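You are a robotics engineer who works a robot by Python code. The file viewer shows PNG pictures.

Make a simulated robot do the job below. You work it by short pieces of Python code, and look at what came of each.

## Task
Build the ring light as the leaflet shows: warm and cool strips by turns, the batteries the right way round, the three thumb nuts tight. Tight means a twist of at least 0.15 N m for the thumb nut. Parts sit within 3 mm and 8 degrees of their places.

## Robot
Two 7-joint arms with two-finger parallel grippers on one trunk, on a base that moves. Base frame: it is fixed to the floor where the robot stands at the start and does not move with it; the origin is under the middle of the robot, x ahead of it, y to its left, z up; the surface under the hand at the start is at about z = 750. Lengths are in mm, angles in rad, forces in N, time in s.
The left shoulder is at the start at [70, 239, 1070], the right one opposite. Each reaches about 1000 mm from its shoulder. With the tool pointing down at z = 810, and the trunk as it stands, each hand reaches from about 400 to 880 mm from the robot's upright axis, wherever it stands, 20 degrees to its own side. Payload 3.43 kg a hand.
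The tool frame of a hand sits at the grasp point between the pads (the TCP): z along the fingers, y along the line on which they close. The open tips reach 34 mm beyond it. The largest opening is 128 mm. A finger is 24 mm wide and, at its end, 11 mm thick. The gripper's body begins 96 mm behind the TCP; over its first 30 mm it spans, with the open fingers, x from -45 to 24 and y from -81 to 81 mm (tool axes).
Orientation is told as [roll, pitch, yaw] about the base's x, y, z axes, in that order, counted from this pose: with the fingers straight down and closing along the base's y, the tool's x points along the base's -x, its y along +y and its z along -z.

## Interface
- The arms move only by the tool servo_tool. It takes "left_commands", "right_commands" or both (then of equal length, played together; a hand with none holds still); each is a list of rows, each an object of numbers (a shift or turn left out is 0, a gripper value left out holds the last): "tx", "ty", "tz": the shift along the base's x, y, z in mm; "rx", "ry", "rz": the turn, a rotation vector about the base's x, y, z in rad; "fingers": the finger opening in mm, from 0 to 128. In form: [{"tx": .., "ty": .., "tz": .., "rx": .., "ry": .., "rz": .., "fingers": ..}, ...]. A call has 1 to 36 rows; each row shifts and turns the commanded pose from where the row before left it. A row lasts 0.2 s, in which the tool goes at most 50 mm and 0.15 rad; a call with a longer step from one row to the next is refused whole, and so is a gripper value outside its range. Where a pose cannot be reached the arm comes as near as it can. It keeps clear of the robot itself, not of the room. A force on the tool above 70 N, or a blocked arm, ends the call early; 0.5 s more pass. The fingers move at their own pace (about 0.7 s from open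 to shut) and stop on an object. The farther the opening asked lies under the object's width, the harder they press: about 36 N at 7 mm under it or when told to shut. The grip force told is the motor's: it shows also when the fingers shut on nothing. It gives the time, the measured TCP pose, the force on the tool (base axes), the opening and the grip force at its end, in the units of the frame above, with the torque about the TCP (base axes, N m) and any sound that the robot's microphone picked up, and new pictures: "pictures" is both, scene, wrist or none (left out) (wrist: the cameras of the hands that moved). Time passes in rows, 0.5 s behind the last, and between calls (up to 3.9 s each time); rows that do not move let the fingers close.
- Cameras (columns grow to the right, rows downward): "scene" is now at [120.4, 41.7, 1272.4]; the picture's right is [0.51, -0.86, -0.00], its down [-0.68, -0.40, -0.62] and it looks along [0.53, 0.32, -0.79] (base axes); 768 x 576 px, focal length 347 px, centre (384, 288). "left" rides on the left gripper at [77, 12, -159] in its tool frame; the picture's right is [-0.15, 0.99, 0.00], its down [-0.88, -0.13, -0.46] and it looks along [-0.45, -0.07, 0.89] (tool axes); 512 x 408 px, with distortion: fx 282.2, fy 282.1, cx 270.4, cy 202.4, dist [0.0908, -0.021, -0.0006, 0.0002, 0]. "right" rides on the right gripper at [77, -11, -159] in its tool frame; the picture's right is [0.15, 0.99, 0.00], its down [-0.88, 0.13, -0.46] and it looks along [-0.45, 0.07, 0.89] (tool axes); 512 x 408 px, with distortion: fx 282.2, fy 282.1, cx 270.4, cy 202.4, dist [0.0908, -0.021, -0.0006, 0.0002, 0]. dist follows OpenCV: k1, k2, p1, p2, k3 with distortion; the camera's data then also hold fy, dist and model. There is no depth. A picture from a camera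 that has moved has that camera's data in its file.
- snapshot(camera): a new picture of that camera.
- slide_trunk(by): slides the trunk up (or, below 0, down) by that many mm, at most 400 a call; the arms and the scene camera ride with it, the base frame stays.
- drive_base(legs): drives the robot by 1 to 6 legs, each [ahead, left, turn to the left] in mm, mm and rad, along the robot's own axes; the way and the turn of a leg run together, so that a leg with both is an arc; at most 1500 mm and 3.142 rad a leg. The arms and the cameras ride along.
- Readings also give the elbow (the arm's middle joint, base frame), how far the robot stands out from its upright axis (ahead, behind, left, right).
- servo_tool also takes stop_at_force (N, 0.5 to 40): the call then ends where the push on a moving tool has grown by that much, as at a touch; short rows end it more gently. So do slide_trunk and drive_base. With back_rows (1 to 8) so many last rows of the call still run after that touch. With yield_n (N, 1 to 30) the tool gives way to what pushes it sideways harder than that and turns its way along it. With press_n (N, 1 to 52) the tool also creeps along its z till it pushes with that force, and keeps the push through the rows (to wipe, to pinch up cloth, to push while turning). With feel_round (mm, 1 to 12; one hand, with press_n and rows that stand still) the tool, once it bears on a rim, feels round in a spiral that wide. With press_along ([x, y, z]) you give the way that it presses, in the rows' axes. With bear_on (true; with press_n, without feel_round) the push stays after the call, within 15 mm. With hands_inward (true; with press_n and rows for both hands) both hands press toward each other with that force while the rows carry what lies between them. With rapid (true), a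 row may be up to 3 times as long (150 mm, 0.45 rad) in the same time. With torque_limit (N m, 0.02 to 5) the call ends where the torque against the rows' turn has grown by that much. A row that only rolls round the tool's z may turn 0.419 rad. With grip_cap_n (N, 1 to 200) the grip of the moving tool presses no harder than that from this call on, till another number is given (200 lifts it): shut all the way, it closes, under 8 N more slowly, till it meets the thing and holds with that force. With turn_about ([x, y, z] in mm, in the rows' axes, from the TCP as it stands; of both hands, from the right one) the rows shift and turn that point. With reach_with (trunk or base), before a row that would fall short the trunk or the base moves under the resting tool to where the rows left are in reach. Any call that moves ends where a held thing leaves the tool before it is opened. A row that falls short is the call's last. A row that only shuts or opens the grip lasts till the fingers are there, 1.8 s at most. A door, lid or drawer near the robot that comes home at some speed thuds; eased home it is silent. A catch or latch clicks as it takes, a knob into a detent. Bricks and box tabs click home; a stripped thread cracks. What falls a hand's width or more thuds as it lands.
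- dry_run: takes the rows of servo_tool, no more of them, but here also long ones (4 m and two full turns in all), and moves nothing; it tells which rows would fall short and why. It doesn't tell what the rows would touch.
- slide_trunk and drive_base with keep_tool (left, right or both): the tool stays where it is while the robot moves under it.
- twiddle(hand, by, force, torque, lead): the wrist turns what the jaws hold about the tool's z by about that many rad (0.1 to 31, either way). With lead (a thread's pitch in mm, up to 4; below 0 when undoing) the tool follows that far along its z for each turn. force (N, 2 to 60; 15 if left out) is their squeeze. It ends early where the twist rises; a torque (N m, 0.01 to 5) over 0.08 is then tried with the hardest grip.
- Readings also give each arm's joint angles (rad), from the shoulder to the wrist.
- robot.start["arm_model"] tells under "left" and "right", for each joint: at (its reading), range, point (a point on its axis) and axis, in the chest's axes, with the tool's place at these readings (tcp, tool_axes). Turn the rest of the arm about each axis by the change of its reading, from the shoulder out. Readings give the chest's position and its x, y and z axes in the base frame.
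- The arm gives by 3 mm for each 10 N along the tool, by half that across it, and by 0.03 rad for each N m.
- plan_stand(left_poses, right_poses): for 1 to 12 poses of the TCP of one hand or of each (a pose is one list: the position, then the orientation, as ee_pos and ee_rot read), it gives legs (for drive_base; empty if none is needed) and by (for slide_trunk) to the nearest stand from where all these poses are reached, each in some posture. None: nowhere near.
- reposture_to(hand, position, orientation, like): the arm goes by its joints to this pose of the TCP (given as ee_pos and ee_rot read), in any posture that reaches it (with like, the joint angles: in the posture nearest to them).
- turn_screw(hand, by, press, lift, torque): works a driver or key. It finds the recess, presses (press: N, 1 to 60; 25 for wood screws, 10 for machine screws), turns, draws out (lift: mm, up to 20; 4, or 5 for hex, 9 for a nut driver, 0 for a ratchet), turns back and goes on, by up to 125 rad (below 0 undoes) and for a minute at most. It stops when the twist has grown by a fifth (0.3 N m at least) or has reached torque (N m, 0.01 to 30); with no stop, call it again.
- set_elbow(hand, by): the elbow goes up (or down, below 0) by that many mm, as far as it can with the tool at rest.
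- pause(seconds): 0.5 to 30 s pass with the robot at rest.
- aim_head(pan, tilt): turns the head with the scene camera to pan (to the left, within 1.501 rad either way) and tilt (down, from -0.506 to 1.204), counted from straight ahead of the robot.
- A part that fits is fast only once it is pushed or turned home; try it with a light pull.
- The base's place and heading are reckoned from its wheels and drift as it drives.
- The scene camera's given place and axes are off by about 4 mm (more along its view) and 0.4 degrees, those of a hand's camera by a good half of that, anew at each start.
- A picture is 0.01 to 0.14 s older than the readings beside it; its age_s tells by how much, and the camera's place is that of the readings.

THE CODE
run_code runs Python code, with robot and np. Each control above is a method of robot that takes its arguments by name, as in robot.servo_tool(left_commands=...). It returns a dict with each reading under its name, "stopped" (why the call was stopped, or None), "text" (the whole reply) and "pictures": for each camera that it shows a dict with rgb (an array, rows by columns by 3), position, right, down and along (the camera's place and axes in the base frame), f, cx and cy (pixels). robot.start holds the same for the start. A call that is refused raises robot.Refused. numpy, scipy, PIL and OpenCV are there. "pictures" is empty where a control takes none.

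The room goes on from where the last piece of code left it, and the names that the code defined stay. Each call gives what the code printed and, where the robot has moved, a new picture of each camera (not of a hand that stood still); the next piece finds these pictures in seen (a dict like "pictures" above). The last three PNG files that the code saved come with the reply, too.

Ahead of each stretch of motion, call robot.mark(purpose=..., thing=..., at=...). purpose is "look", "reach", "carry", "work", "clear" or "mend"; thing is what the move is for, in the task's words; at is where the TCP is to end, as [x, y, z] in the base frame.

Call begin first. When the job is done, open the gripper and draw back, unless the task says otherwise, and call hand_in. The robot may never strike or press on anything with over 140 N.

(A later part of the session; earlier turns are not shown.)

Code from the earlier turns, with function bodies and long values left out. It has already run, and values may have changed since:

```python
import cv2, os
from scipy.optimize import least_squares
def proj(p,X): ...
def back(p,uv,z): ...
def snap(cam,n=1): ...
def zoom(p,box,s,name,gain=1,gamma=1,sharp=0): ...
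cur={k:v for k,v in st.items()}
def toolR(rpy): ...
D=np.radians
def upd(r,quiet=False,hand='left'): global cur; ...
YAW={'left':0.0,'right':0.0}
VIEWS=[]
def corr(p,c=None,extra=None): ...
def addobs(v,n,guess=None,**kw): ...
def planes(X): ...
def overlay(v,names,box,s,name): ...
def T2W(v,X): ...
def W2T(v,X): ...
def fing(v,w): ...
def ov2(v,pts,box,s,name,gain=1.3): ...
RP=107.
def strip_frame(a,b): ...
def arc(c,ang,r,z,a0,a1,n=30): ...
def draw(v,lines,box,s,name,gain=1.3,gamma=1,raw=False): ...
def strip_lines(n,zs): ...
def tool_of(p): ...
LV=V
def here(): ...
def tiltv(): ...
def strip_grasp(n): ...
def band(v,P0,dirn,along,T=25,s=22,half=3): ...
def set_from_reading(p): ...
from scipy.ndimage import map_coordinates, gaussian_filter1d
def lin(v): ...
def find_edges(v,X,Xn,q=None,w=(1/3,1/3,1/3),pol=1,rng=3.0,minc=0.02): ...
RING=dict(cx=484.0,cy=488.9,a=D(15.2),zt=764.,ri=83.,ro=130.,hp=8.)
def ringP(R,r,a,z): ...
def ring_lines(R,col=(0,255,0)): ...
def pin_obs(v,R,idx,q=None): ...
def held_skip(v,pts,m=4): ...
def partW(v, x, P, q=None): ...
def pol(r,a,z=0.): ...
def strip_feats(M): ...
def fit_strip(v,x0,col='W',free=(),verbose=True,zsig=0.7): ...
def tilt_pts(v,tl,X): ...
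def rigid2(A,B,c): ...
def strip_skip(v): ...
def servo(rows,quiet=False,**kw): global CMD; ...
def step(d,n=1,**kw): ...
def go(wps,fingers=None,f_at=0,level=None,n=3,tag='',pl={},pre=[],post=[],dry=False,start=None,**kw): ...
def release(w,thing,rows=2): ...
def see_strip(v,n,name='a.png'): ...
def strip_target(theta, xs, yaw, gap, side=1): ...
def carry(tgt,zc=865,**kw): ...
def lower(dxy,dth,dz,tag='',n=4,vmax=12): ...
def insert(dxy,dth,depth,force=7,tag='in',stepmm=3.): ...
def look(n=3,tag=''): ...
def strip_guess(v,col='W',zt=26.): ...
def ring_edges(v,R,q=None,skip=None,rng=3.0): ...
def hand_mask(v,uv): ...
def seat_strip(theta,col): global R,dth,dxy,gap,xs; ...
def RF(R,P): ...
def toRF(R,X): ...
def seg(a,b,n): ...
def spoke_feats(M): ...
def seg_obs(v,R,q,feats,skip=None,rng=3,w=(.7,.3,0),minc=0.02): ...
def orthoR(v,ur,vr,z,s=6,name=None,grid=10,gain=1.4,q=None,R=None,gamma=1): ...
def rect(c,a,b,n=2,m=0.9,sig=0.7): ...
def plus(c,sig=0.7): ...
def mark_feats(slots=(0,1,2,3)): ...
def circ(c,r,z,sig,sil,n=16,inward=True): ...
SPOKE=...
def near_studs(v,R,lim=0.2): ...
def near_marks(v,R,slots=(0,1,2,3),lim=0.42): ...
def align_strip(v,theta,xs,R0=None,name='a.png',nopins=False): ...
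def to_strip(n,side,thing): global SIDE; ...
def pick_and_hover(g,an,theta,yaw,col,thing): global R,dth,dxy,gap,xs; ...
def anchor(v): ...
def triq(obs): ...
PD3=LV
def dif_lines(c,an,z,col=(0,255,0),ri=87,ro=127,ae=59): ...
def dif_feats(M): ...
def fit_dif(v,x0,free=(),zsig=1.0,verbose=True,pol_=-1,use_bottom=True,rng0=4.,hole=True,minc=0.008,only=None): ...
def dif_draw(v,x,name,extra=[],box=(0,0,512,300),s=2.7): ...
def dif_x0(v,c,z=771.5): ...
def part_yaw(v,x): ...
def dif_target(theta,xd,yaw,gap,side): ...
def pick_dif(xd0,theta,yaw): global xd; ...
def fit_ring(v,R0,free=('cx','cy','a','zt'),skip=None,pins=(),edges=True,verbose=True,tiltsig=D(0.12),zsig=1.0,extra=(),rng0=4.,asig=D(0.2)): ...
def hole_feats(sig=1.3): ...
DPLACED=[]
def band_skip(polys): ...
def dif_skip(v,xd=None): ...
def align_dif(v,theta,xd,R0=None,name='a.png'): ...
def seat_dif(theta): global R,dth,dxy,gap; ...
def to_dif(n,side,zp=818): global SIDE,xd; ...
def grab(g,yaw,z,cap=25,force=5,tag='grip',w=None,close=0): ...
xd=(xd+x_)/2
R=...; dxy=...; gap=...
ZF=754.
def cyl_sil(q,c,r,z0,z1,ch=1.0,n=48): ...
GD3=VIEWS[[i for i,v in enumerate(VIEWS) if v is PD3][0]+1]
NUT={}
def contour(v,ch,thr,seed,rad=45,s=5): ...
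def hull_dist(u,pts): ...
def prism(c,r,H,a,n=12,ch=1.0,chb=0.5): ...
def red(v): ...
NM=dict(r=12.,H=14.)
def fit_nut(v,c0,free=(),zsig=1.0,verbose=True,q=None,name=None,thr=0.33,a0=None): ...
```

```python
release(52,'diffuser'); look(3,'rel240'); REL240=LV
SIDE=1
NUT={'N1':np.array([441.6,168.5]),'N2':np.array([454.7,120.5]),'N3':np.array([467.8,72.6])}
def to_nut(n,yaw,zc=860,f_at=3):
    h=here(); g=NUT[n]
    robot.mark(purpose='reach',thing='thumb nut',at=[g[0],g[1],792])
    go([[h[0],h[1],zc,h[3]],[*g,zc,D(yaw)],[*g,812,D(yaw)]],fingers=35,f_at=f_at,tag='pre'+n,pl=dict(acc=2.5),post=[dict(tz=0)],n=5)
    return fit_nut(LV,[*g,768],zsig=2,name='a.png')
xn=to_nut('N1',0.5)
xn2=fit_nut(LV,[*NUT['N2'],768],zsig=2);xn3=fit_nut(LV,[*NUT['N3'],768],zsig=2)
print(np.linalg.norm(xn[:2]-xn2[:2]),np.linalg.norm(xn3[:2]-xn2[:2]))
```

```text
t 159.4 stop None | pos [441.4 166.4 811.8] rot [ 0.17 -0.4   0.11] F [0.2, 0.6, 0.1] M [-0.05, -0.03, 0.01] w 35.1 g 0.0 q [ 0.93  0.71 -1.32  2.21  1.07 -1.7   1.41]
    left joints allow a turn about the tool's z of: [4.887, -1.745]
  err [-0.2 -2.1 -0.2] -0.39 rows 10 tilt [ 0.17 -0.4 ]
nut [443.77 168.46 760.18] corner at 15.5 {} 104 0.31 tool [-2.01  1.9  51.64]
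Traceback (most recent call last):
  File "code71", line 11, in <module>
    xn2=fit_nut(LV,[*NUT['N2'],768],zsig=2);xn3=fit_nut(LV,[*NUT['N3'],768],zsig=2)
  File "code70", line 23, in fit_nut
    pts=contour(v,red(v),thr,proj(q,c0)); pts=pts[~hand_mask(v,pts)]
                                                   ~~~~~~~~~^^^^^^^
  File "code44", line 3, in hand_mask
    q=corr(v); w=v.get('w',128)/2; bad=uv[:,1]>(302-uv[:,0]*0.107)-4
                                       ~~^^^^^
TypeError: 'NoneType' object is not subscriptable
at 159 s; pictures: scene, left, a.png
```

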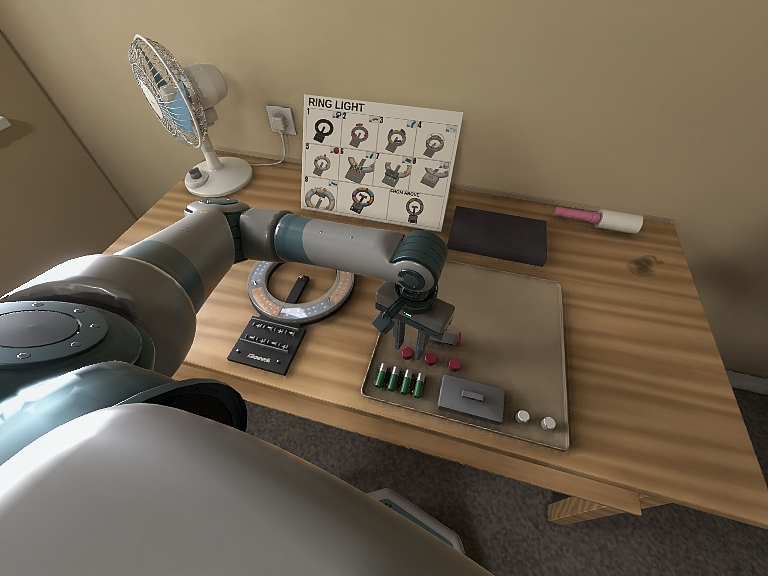

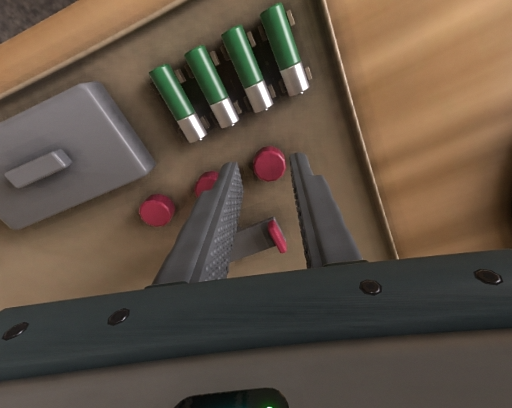

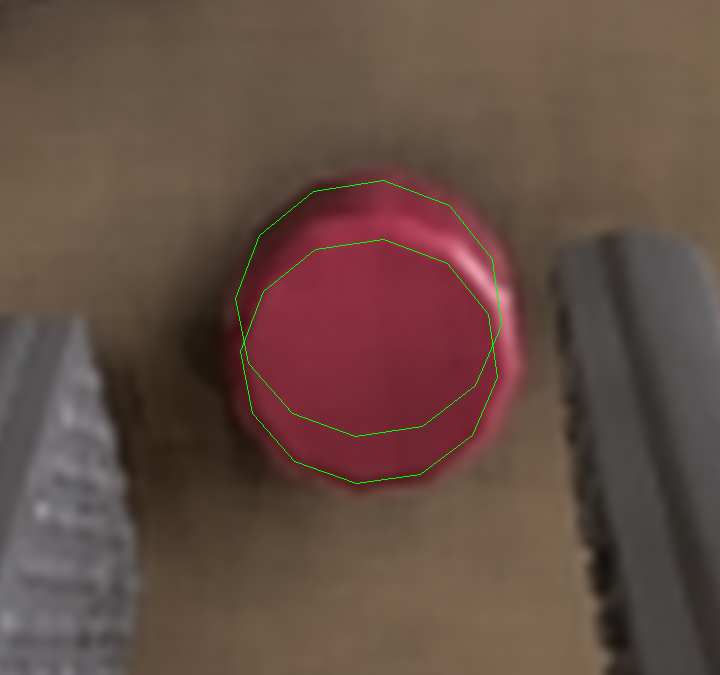

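```python
def fit_nut(v,c0,verbose=True,q=None,name=None,thr=0.30,a0=None,hsig=1.0,skip=None,rsig=0.5):
    # c0: centre at mid height; its z is kept
    q=corr(v) if q is None else q; c0=np.array(c0,float)
    pts=contour(v,red(v),thr,proj(q,c0)); pts=pts[~hand_mask(v,pts)]
    if skip is not None: pts=pts[~skip(pts)]
    best=None; mod=lambda y:prism([y[0],y[1],c0[2]+y[4]/2],y[3],y[4],y[2])
    for a in (np.radians([0,10,20]) if a0 is None else [a0]):
        f=lambda y:np.r_[hull_dist(proj(q,mod(y)),pts)/0.5,(y[3]-12)/rsig,(y[4]-13.5)/hsig]
        s=least_squares(f,np.r_[c0[:2],a,12,13.5],loss='soft_l1',x_scale=np.r_[1,1,.1,1,1])
        if best is None or s.cost<best.cost: best=s
    s=best; c=np.r_[s.x[:2],c0[2]]
    if verbose: print('nut',c.round(2),'corner at',(np.degrees(s.x[2])%30).round(1),'r,H',s.x[3:].round(2),len(pts),(np.median(np.abs(s.fun))*.5).round(2),'tool',W2T(v,c).round(2))
    if name:
        P=mod(s.x); u=proj(q,c).astype(int)
        draw(q,[(np.r_[P[k*12:k*12+12],P[k*12:k*12+1]],(0,255,0)) for k in(0,2)],(u[0]-40,u[1]-40,u[0]+40,u[1]+35),9,name,raw=True,gain=1.1)
    return c,s.x[2]
ZN=761.
PN1=LV
c1,a1=fit_nut(LV,[*NUT['N1'],ZN],name='a.png');c3,_=fit_nut(LV,[*NUT['N3'],ZN]);print(np.linalg.norm(c1-c3))
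for v in(PD3,GD3):
    ca,_=fit_nut(v,[*NUT['N1'],ZN]);cb,_=fit_nut(v,[*NUT['N3'],ZN]);print(np.linalg.norm(ca-cb))
```

```text
nut [440.98 168.94 761.  ] corner at 17.8 r,H [11.85 13.1 ] 113 0.35 tool [ 0.77  2.39 50.8 ]
nut [467.12  73.62 761.  ] corner at 14.8 r,H [11.94 13.06] 95 0.14 tool [-25.18 -92.99  50.7 ]
98.83984095871368
nut [441.32 168.45 761.  ] corner at 18.4 r,H [12.33 11.75] 121 0.13 tool [  54.76 -112.71   60.25]
nut [467.75  72.36 761.  ] corner at 16.1 r,H [11.96 13.21] 57 0.14 tool [ -44.9  -113.14   60.84]
99.65523761788724
nut [440.76 168.14 761.  ] corner at 16.5 r,H [12.21 12.47] 145 0.12 tool [  56.52 -114.23   32.66]
nut [467.23  71.89 761.  ] corner at 18.4 r,H [12.14 12.67] 102 0.13 tool [ -43.3  -113.78   32.76]
99.8283255476459
at 159 s; pictures: a.png
```

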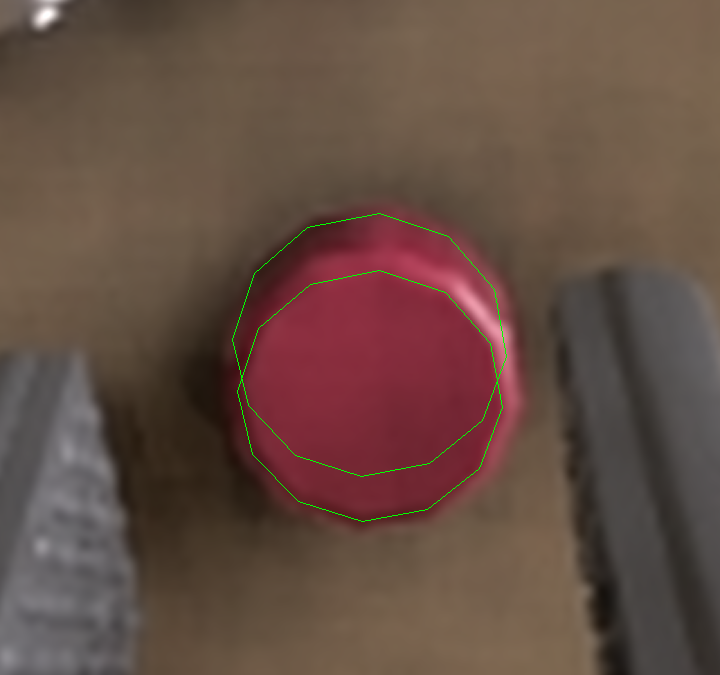

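```python
def pink(v):
    a=v['rgbf']; return (a[...,0]-2*a[...,1]+a[...,2])/255.
def hull_edges(u,g,rng=3.,minc=0.01,stepp=1.5,pol=-1):
    idx=cv2.convexHull(u.astype(np.float32),returnPoints=False).ravel(); h=u[idx]; e=np.roll(h,-1,0)-h; L=np.linalg.norm(e,axis=1); S=np.r_[0,np.cumsum(L)]
    t=np.arange(0,S[-1],stepp); k=np.searchsorted(S,t,side='right')-1; P=h[k]+e[k]*((t-S[k])/L[k])[:,None]
    n=np.c_[e[k,1],-e[k,0]]/L[k][:,None]
    if ((h.mean(0)-P[0])@n[0])>0: n=-n
    ts=np.arange(-rng-1,rng+1.01,0.1); Q=P[:,None]+ts[None,:,None]*n[:,None]
    pr=map_coordinates(g,[Q[...,1],Q[...,0]],order=3,mode='nearest'); dg=gaussian_filter1d(pr,5,axis=1,order=1)*10
    dg=np.abs(dg) if pol==0 else dg*pol
    dg[:,:10]=-9;dg[:,-10:]=-9;i=dg.argmax(1); ok=(dg.max(1)>minc)&(i>10)&(i<len(ts)-11)&(P[:,0]>4)&(P[:,1]>4)&(P[:,0]<g.shape[1]-5)
    return (P+ts[i][:,None]*n)[ok],n[ok]
def fit_hull(v,q,mod,y0,prior,g,minc=0.01,skip=None,pol=-1,rng0=4.,xs=None,mask=True,its=4):
    y=np.array(y0,float)
    for it in range(its):
        pts,n=hull_edges(proj(q,mod(y)),g,rng0 if it<its-2 else 1.8,minc,pol=pol); ok=~hand_mask(v,pts) if mask else np.ones(len(pts),bool)
        if skip is not None: ok&=~skip(pts)
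        pts=pts[ok]
        s=least_squares(lambda y:np.r_[hull_dist(proj(q,mod(y)),pts)/0.4,prior(y)],y,loss='soft_l1',x_scale=xs if xs is not None else 1.); y=s.x
    return y,pts,np.median(np.abs(s.fun[:len(pts)]))*.4
def fit_nut(v,c0,verbose=True,q=None,name=None,a0=D(15.5),hsig=0.5,rsig=0.2,skip=None):
    q=corr(v) if q is None else q; c0=np.array(c0,float)
    mod=lambda y:prism([y[0],y[1],c0[2]+y[4]/2],y[3],y[4],y[2])
    y,pts,e=fit_hull(v,q,mod,np.r_[c0[:2],a0,NM['r'],NM['H']],lambda y:np.r_[(y[3]-NM['r'])/rsig,(y[4]-NM['H'])/hsig,(y[2]-a0)/0.2],pink(v),0.02,skip,xs=np.r_[1,1,.1,1,1])
    c=np.r_[y[:2],c0[2]]
    if verbose: print('nut',c.round(2),'corner at',(np.degrees(y[2])%30).round(1),'r,H',y[3:].round(2),len(pts),e.round(2),'tool',W2T(v,c).round(2))
    if name:
        P=mod(y); u=proj(q,c).astype(int)
        draw(q,[(np.r_[P[k*12:k*12+12],P[k*12:k*12+1]],(0,255,0)) for k in(0,2)],(u[0]-40,u[1]-40,u[0]+40,u[1]+35),9,name,raw=True,gain=1.1)
    return c,y[2]
NM.update(r=12.2,H=13.)
for v in(PD3,GD3,PN1):
    ca,a1=fit_nut(v,[*NUT['N1'],ZN],hsig=3,rsig=1,name='a.png');cb,_=fit_nut(v,[*NUT['N3'],ZN],hsig=3,rsig=1);print(np.linalg.norm(ca-cb))
```

```text
nut [441.47 168.63 761.  ] corner at 16.4 r,H [12.28 12.51] 90 0.09 tool [  54.89 -112.51   60.25]
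nut [467.86  72.4  761.  ] corner at 17.4 r,H [12.11 12.94] 42 0.08 tool [ -44.89 -113.03   60.84]
99.78847633608646
nut [440.85 168.25 761.  ] corner at 15.9 r,H [12.3  12.53] 106 0.1 tool [  56.6  -114.12   32.66]
nut [467.28  72.02 761.  ] corner at 14.1 r,H [12.13 12.84] 76 0.09 tool [ -43.19 -113.7    32.76]
99.79580472098415
nut [440.84 169.61 761.  ] corner at 15.2 r,H [11.95 13.62] 66 0.18 tool [ 0.91  3.06 50.8 ]
nut [467.09  73.71 761.  ] corner at 14.7 r,H [11.87 13.28] 70 0.1 tool [-25.15 -92.9   50.7 ]
99.42895006605737
at 159 s; pictures: a.png
```

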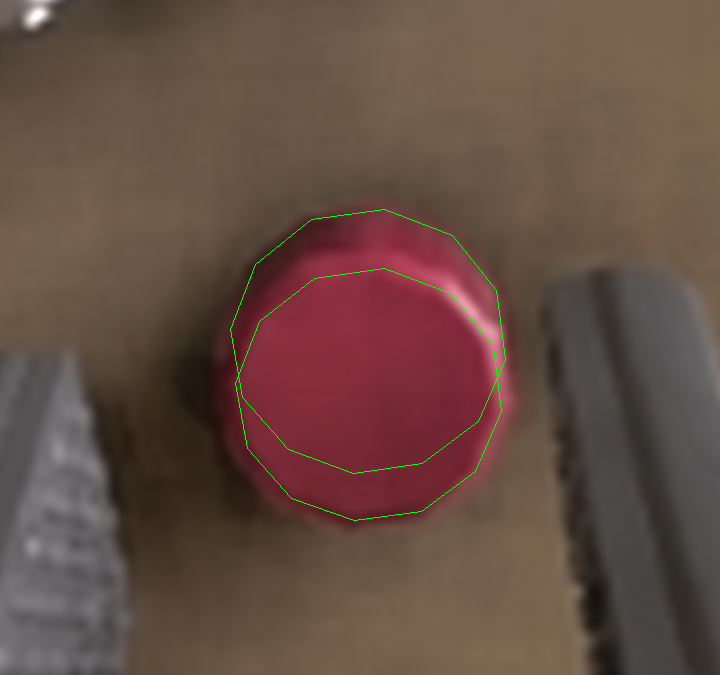

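```python
NM.update(r=12.1,H=13.3)
c,a1=fit_nut(LV,[*NUT['N1'],759.8])
def nut_in_hand(v,zmid,name='b.png'):
    c0=T2W(v,[0,0,zmid]); c,a=fit_nut(v,c0,a0=v['rpy'][2]+D(15),name=name); return W2T(v,c)
z0=here()[2]
if grab(c[:2],D(0.5),z0-22,cap=20):
    nh=nut_in_hand(LV,30.); GN=LV
    cb,_=fit_nut(LV,[*NUT['N3'],LV['tcp'][2]-30]); print(np.linalg.norm(T2W(LV,nh)-cb))
```

```text
nut [441.27 169.54 759.8 ] corner at 15.1 r,H [12.06 13.4 ] 66 0.18 tool [ 0.49  2.99 52.01]
t 160.9 stop None | pos [442.2 171.8 790. ] rot [ 0.17 -0.29  0.63] F [-0.1, 0.2, -0.2] M [0.0, 0.0, -0.02] w 35.1 g 0.1 q [ 0.9   0.72 -1.33  2.18  1.03 -1.67  1.39]
    left joints allow a turn about the tool's z of: [4.887, -1.745]
t 162.0 stop None | pos [442.1 171.8 790.2] rot [ 0.29 -0.23  0.63] F [-0.6, 0.1, 0.5] M [0.01, -0.03, -0.02] w 24.1 g 16.7 q [ 0.9   0.71 -1.33  2.18  1.03 -1.67  1.39]
    left joints allow a turn about the tool's z of: [4.887, -1.745]
nut [442.26 172.63 760.2 ] corner at 15.9 r,H [10.88 19.32] 43 0.18 tool [-0.05  0.68 30.  ]
nut [468.43  73.52 760.2 ] corner at 16.7 r,H [11.97 13.29] 78 0.1 tool [-25.13 -98.71  29.61]
102.50911116049927
at 162 s; pictures: scene, left, b.png
```

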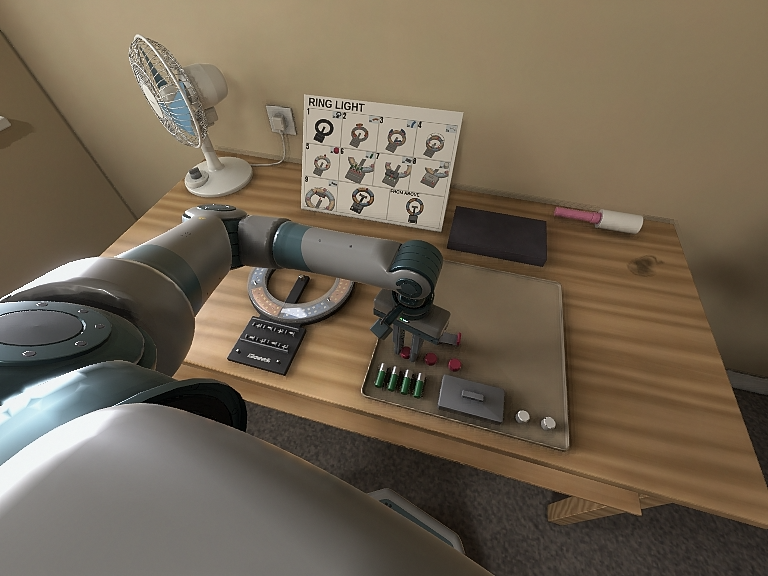

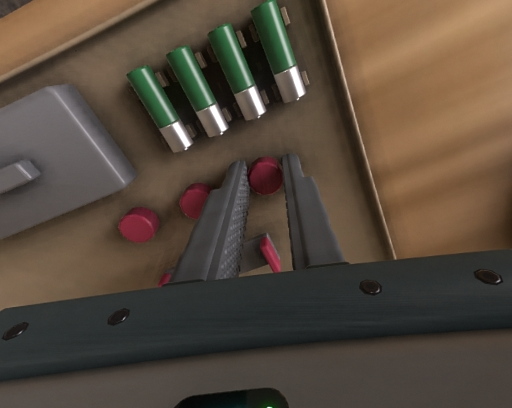

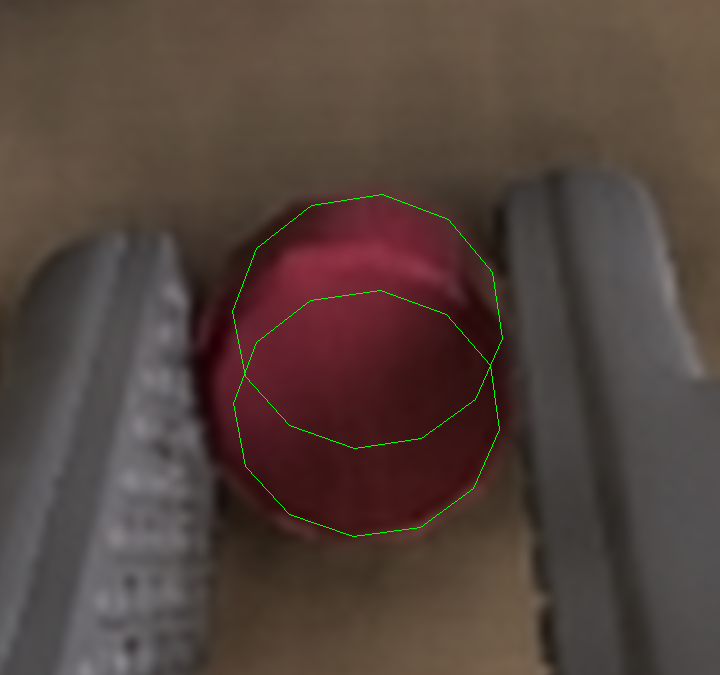

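```python
def nut_in_hand(v,zmid,name='b.png'):
    q=corr(v); a0=v['rpy'][2]+D(15)
    mod=lambda y:prism(T2W(v,[y[0],y[1],zmid])+[0,0,NM['H']/2],NM['r'],NM['H'],a0)
    y,pts,e=fit_hull(v,q,mod,[0.,0.],lambda y:np.r_[y[1]/0.15],pink(v),0.012)
    print('nut in hand',y.round(2),len(pts),e.round(2))
    if name:
        P=mod(y); draw(q,[(np.r_[P[k*12:k*12+12],P[k*12:k*12+1]],(0,255,0)) for k in(0,2)],(225,135,305,210),9,name,raw=True,gain=1.4)
    return np.r_[y,zmid]
nh=nut_in_hand(GN,30.)
HS=26.
def nut_skip(v,nh):
    a=dif_skip(v); b=held_skip(v,W2T(v,prism(T2W(v,nh)+[0,0,7],13,14,0)),2)
    return (lambda uv:a(uv)|b(uv)),b
def align_nut(v,theta,nh,R0=None,name='a.png'):
    R0=R0 or RING; sk,b=nut_skip(v,nh)
    hf=[F[:4]+(dict(F[4],skip=b),) for F in hole_feats()]
    R,q,tl=fit_ring(v,R0,skip=sk,extra=SPOKE+hf+near_marks(v,R0))
    A=tilt_pts(v,tl,T2W(v,nh+[0,0,7.])); B=ringP(R,RP,D(theta),R['zt']+HS)
    print('move',(B-A)[:2].round(2),'nut bottom over stud top',(A-B)[2].round(2))
    if name: draw(q,ring_lines(R),(0,0,512,300),2.7,name,raw=True,gain=1.2)
    return (B-A)[:2],(A-B)[2],R
def nut_to(theta,yaw,gap=9):
    P=ringP(RING,RP,D(theta),RING['zt']+HS); t=np.r_[P[:2],P[2]+gap+nh[2]+7,D(yaw)]
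    robot.mark(purpose='carry',thing='thumb nut',at=[t[0],t[1],t[2]-gap])
    carry(t,zc=865,tag='nhov%d'%theta,n=5,pl=dict(acc=2.5),post=[dict(tz=0)])
nut_to(0,105)
nh=nut_in_hand(LV,30.)
dxy,gap,R=align_nut(LV,0,nh)
```

```text
nut in hand [-0.15  0.05] 39 0.11
t 166.1 stop None | pos [589.4 518.2 833.4] rot [ -0.06  -0.34 104.85] F [-1.2, -0.2, -0.9] M [0.02, -0.02, 0.0] w 23.8 g 20.9 q [ 0.89  1.07 -0.97  1.51  1.26 -1.54  2.18]
    left joints allow a turn about the tool's z of: [5.236, -0.873]
  err [-0.04  1.63 -0.8 ] -0.15 rows 18 tilt [0.35 0.03]
nut in hand [-0.29 -0.11] 47 0.3
ring {'cx': 487.91, 'cy': 488.37, 'a': 15.35, 'zt': 761.96} tilt [-0.01  0.05] sd [0.253 0.212 0.001 0.486] groups 6 edges [(88, 0.21)]
move [ 1.71 -2.02] nut bottom over stud top 8.44
at 166 s; pictures: scene, left, b.png, a.png
```

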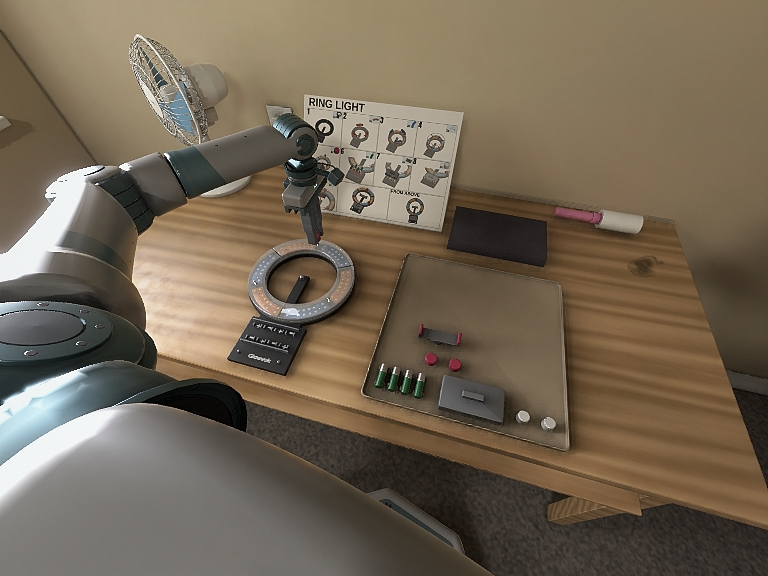

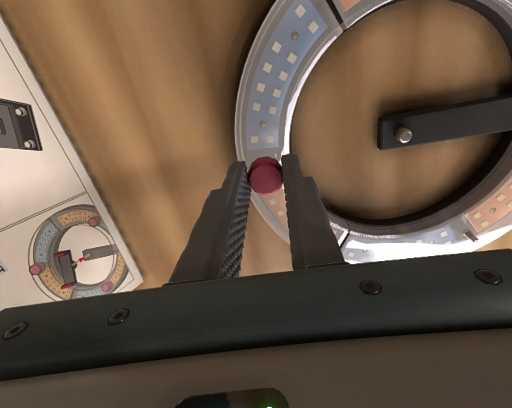

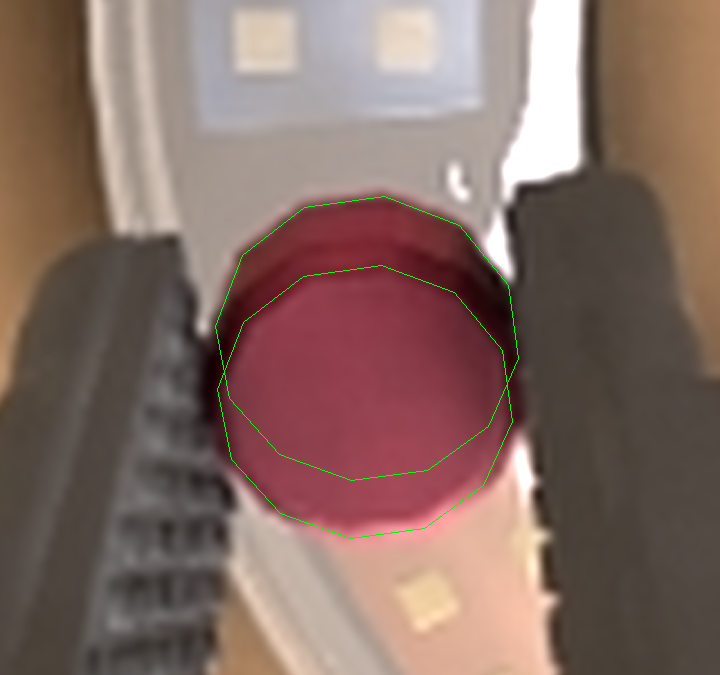

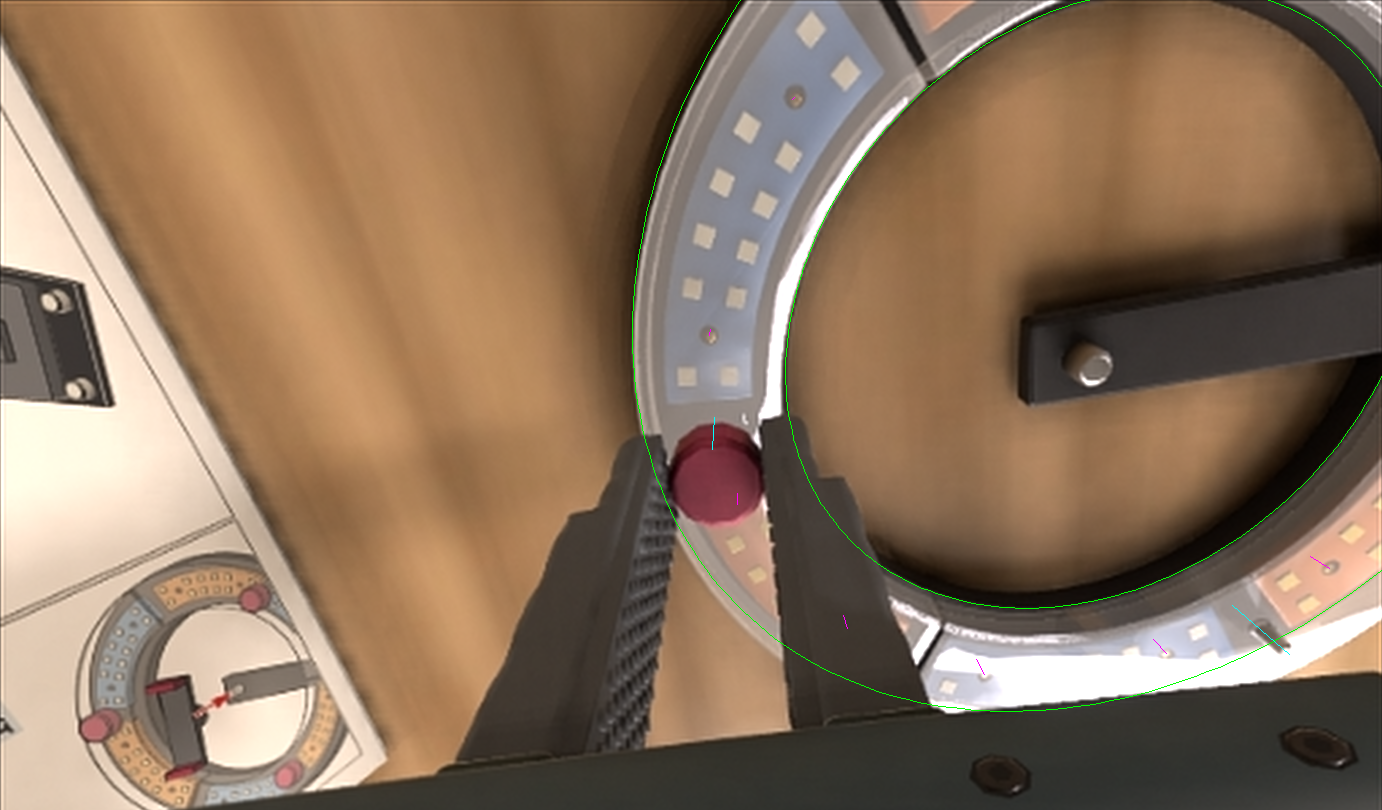

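```python
nh=np.array([-0.2,0,30.])
lower(dxy,0,-(gap-2.5),'nlow0',n=5,vmax=6)
dxy,gap,R=align_nut(LV,0,nh,R0=R,name=None)
if np.linalg.norm(dxy)<1.8:
    insert(dxy*0.7,0,gap+14,force=4,tag='nin0',stepmm=2.)
    dxy,gap,R=align_nut(LV,0,nh,R0=R)
    nut_in_hand(LV,30.)
```

```text
t 167.1 stop None | pos [590.6 513.9 828.4] rot [  0.06  -0.06 104.79] F [-0.2, -0.4, -0.9] M [0.0, 0.0, 0.03] w 23.8 g 21.3 q [ 0.89  1.06 -0.97  1.5   1.26 -1.53  2.18]
    left joints allow a turn about the tool's z of: [5.236, -0.873]
  err [-0.51 -2.28  0.94] -0.06 rows 4 tilt [0.04 0.07]
ring {'cx': 486.47, 'cy': 486.2, 'a': 15.34, 'zt': 761.91} tilt [-0.    0.03] sd [0.243 0.205 0.001 0.481] groups 6 edges [(85, 0.2)]
move [-0.83  0.39] nut bottom over stud top 3.49
t 169.1 stop stopped in row 8 (left hand): the force on the tool changed by as much as was asked; the commanded pose now lies on the row's line, as far along as the tool got | pos [590.2 515.3 817.3] rot [  0.06  -0.17 104.85] F [-0.4, 1.4, 0.1] M [0.0, 0.0, 0.0] w 23.8 g 21.3 q [ 0.89  1.06 -1.    1.5   1.26 -1.5   2.18]
    left joints allow a turn about the tool's z of: [5.236, -0.873] | stopped in row 8 (left hand): the force on the tool changed by as much as was asked; the commanded pose now lies on the row's line, as far along as the tool got
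ring {'cx': 487.53, 'cy': 486.79, 'a': 15.17, 'zt': 762.01} tilt [-0.   -0.01] sd [0.249 0.307 0.003 0.801] groups 3 edges [(40, 0.11)]
move [ 0.71 -0.79] nut bottom over stud top -7.71
nut in hand [-0.32 -0.02] 46 0.29
at 169 s; pictures: scene, left, a.png, b.png
```

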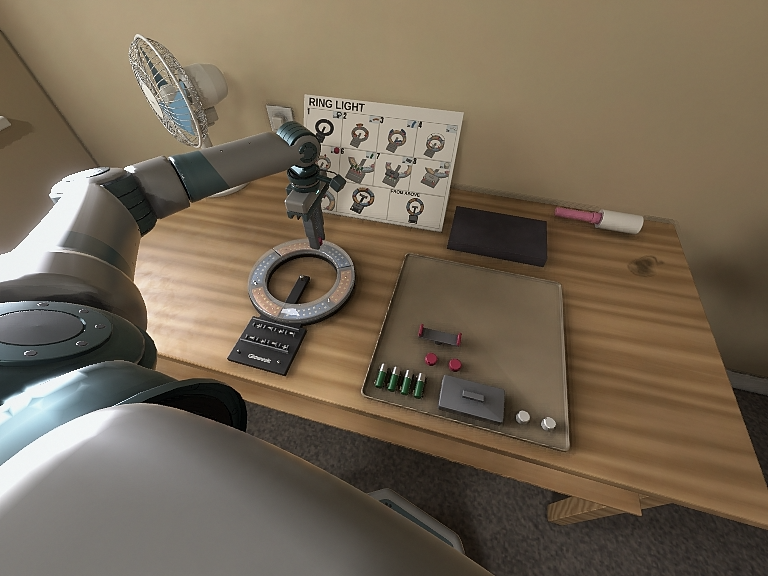

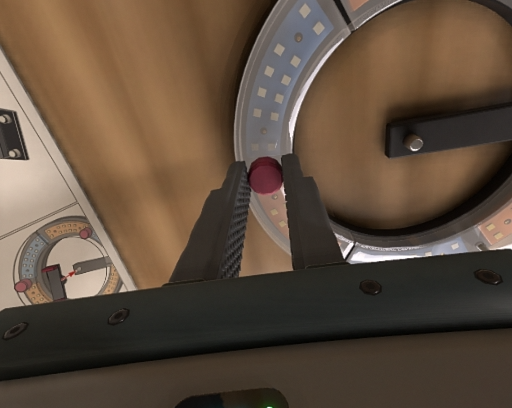

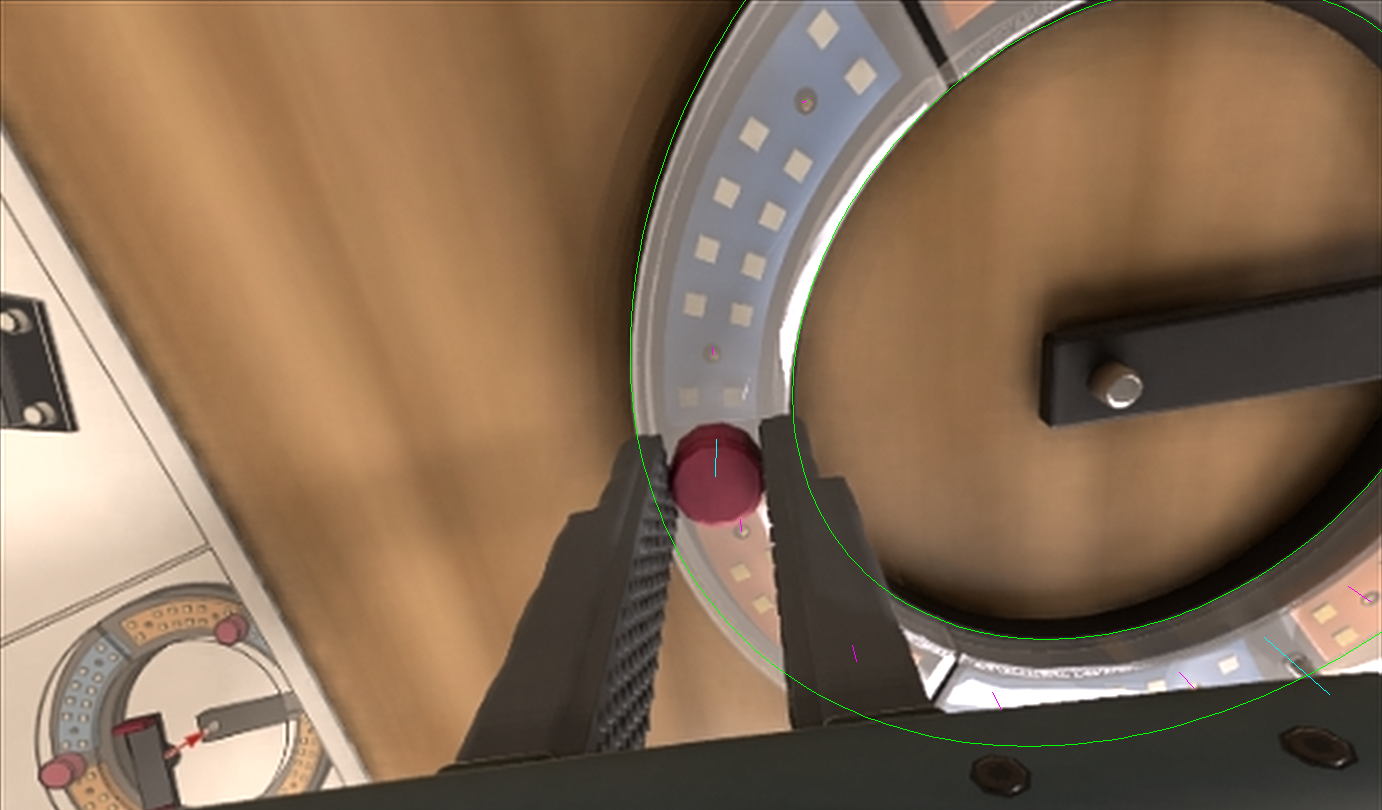

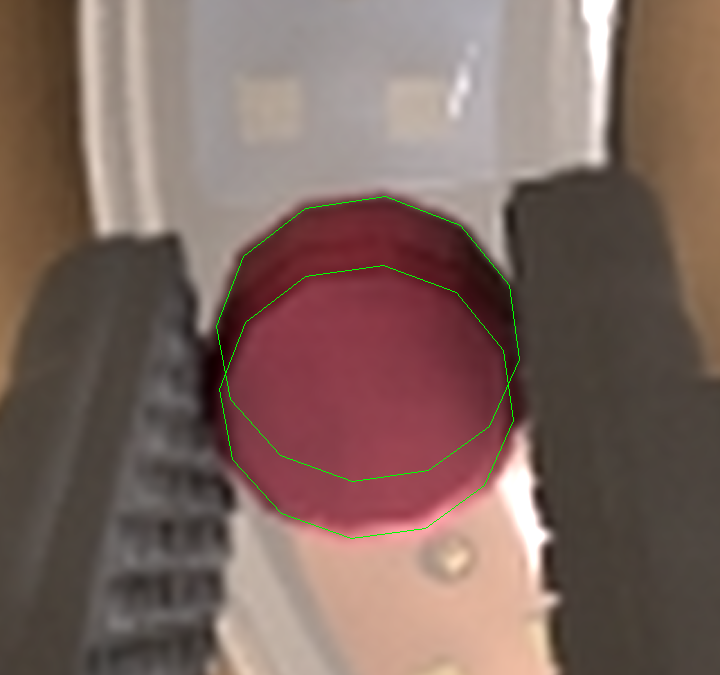

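```python
robot.mark(purpose='work',thing='thumb nut',at=[590,515.5,814])
S5=snap('scene',3)
r=servo([dict(rz=-0.2)]+[dict(rz=-0.36)]*12+[dict(rz=-0.2)],press_n=4,torque_limit=0.12); look(4,'turn0')
dxy,gap,R=align_nut(LV,0,nh,R0=RING)
nut_in_hand(LV,30.)
```

```text
t 173.1 stop None | pos [591.  515.7 816.4] rot [  -0.06   -0.29 -165.47] F [-0.6, 1.1, 4.6] M [0.01, 0.03, 0.0] w 23.8 g 20.6 q [ 1.01  1.09 -1.19  1.49  1.33 -1.43 -2.52]
    left joints allow a turn about the tool's z of: [0.349, -5.585]
ring {'cx': 488.22, 'cy': 487.51, 'a': 15.26, 'zt': 760.64} tilt [-0.    0.03] sd [0.314 0.243 0.003 0.464] groups 4 edges [(61, 0.21)]
move [0.85 0.03] nut bottom over stud top -7.24
nut in hand [-0.15 -0.22] 48 0.21
at 173 s; pictures: scene, left, a.png, b.png
```

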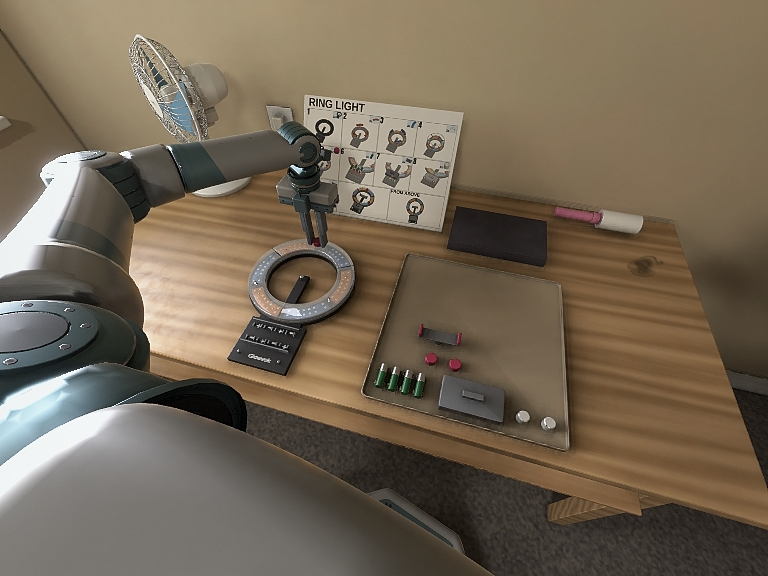

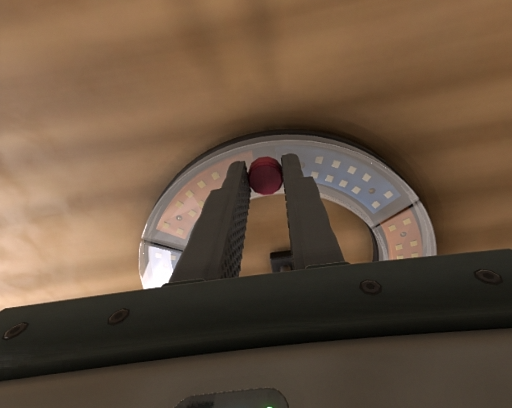

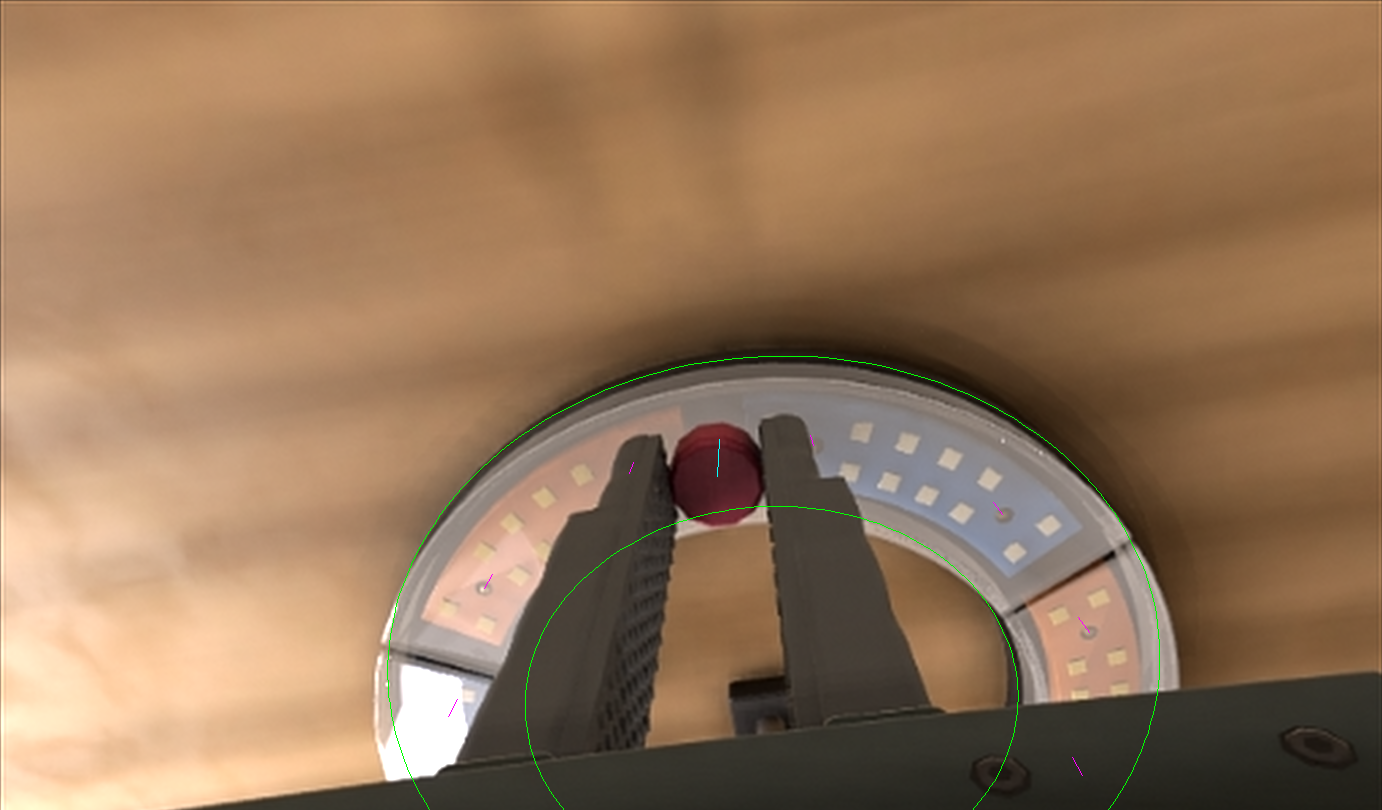

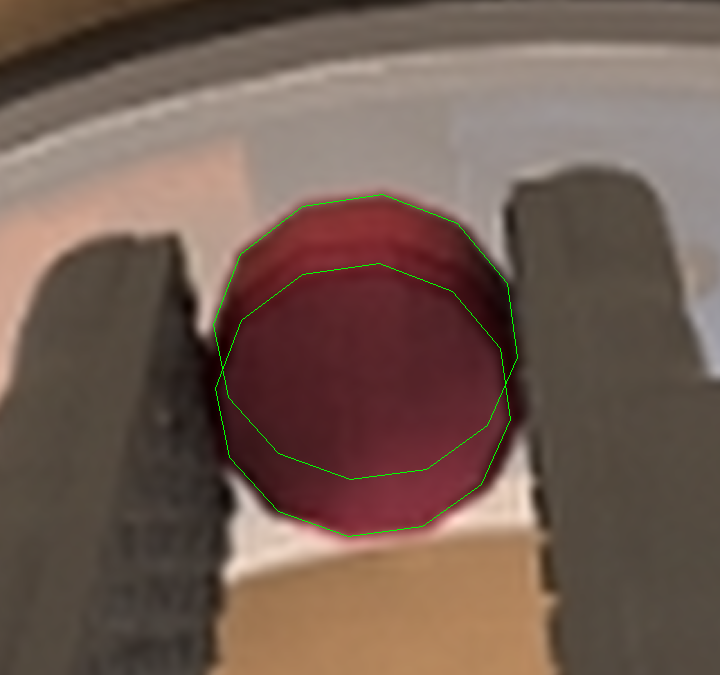

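```python
r=robot.twiddle(hand='left',by=31,force=15,torque=0.25,lead=0.8); upd(r); print(r['text'])
YAW['left']=cur['left_joint angles'][6]+D(-21)
look(4,'tw0'); print(np.degrees(here()[3]))
zoom(LV,(150,90,390,270),4,'b.png')
```

```text
t 239.2 stop None | pos [589.7 514.9 816.2] rot [  -0.17   -0.11 -165.41] F [-0.2, -1.3, 0.1] M [0.0, -0.02, 0.02] w 38.3 g 0.0 q [ 0.82  1.03 -0.88  1.49  1.21 -1.55 -2.56]
    fingers rolled: 18.85 | strokes: 7
time: 239.2
left_ee_pos: [589.7, 514.9, 816.2]
left_ee_rot: [-0.003, -0.002, -2.887]
left_force: [-0.2, -1.3, 0.1]
left_mean force: [-0.02, 0.11, -0.13]
left_moment: [0.0, -0.02, 0.02]
left_grip_width: 38.3
left_grasp_force: 0.0
left_joint angles: [0.819, 1.035, -0.883, 1.492, 1.211, -1.553, -2.555]
left_elbow: [261.7, 592.7, 1072.6]
right_ee_pos: [449.5, -399.6, 1101.4]
right_ee_rot: [0.0, -0.001, -0.352]
right_force: [-0.3, 1.0, -0.3]
right_mean force: [-0.06, -0.33, 0.03]
right_moment: [-0.02, 0.0, 0.0]
right_grip_width: 127.9
right_grasp_force: 0.1
right_joint angles: [1.775, 1.274, -1.45, 2.166, -1.346, 1.792, -1.871]
right_elbow: [221.0, -638.7, 1255.5]
trunk travel left (down, up): [-702.0, 238.0]
robot x, y, heading: [-0.9, -1.6, -0.002]
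stands out: [689.0, 299.0, 674.0, 715.0]
chest position: [4.1, -0.5, 1221.5]
chest axes: [[1.0, 0.0, -0.0032], [0.0, 1.0, -0.0001], [0.0032, 0.0001, 1.0]]
head pan, tilt: [0.539, 0.901]
fingers rolled: 18.85
strokes: 7
-165.41291545426867
at 239 s; pictures: scene, left, b.png
```

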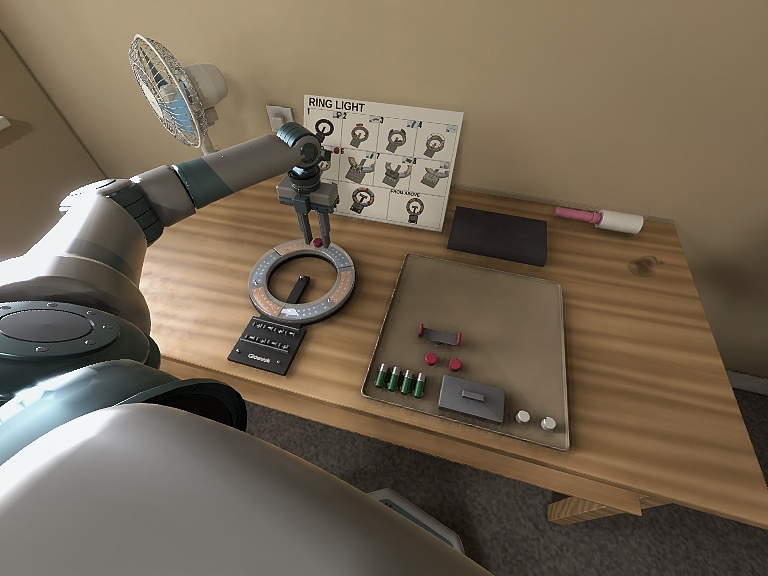

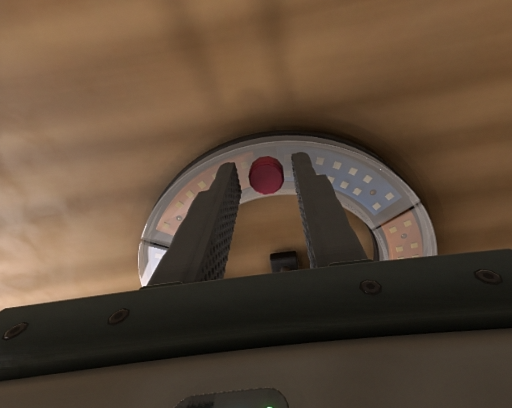

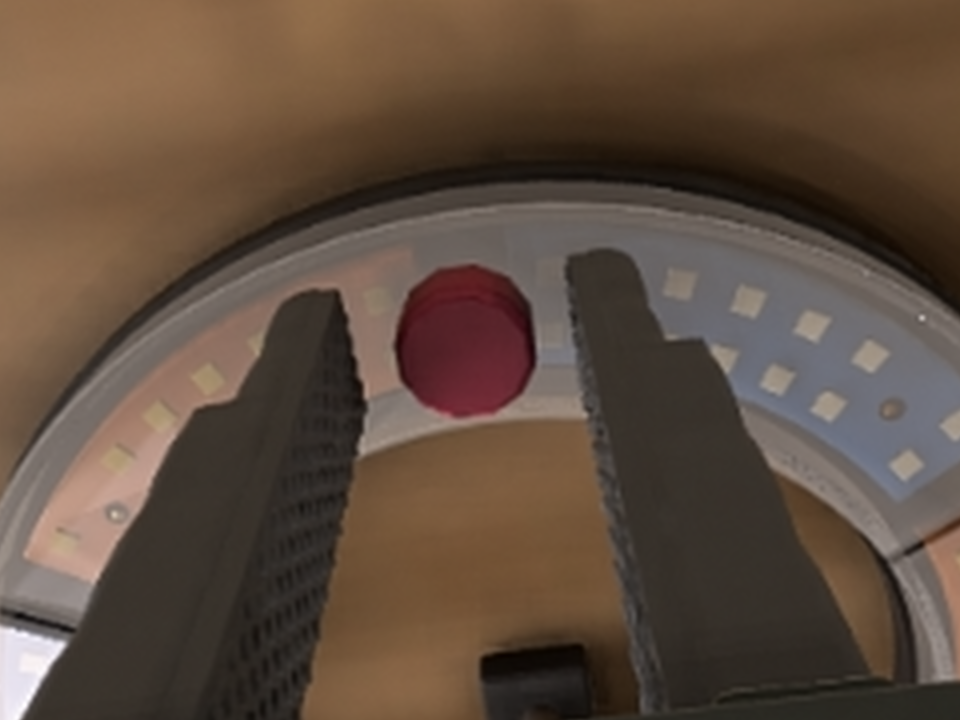

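```python
def nut_height(v,theta,name='b.png',a0=None):
    nh0=W2T(v,ringP(RING,RP,D(theta),RING['zt']+24)); sk,b=nut_skip(v,nh0)
    hf=[F[:4]+(dict(F[4],skip=b),) for F in hole_feats()]
    R,q,tl=fit_ring(v,RING,skip=sk,extra=SPOKE+hf+near_marks(v,RING))
    P=ringP(R,RP,D(theta),R['zt']); a0=v['rpy'][2]+D(15) if a0 is None else a0
    lat=toolR(v['rpy'])[:,1]
    mod=lambda y:prism(P+[0,0,y[0]+NM['H']/2]+lat*y[1],y[2],NM['H'],y[3])
    y,pts,e=fit_hull(v,q,mod,[24.,0.,NM['r'],a0],lambda y:np.r_[y[1]/1.,(y[2]-NM['r'])/.3,(y[3]-a0)/.3],pink(v),0.012,xs=np.r_[1,1,1,.1])
    print('nut middle over ring',y[0].round(2),'side',y[1].round(2),'r',y[2].round(2),'corner',np.degrees(y[3]-a0).round(1),len(pts),e.round(2),'| tool over ring',(v['tcp'][2]-R['zt']).round(2))
    return y
byt={v['tag']:v for v in VIEWS}
for tg in('nin0','turn0','tw0'): nut_height(byt[tg],0)
S6=snap('scene',8); zoom(S6,(295,225,340,260),22,'a.png')
```

```text
ring {'cx': 487.53, 'cy': 486.8, 'a': 15.17, 'zt': 762.01} tilt [-0.   -0.01] sd [0.249 0.307 0.003 0.801] groups 3 edges [(40, 0.11)]
nut middle over ring 27.9 side 0.65 r 12.01 corner 0.5 46 0.16 | tool over ring 55.29
ring {'cx': 488.22, 'cy': 487.51, 'a': 15.26, 'zt': 760.64} tilt [-0.    0.03] sd [0.314 0.243 0.003 0.464] groups 4 edges [(61, 0.21)]
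nut middle over ring 27.62 side -0.35 r 11.98 corner 0.5 47 0.17 | tool over ring 55.76
ring {'cx': 486.43, 'cy': 486.42, 'a': 15.28, 'zt': 761.7} tilt [-0.02  0.02] sd [0.699 0.73  0.004 1.08 ] groups 2 edges [(32, 0.49)]
nut middle over ring 24.21 side 0.08 r 11.87 corner -1.7 77 0.3 | tool over ring 54.5
at 239 s; pictures: a.png
```

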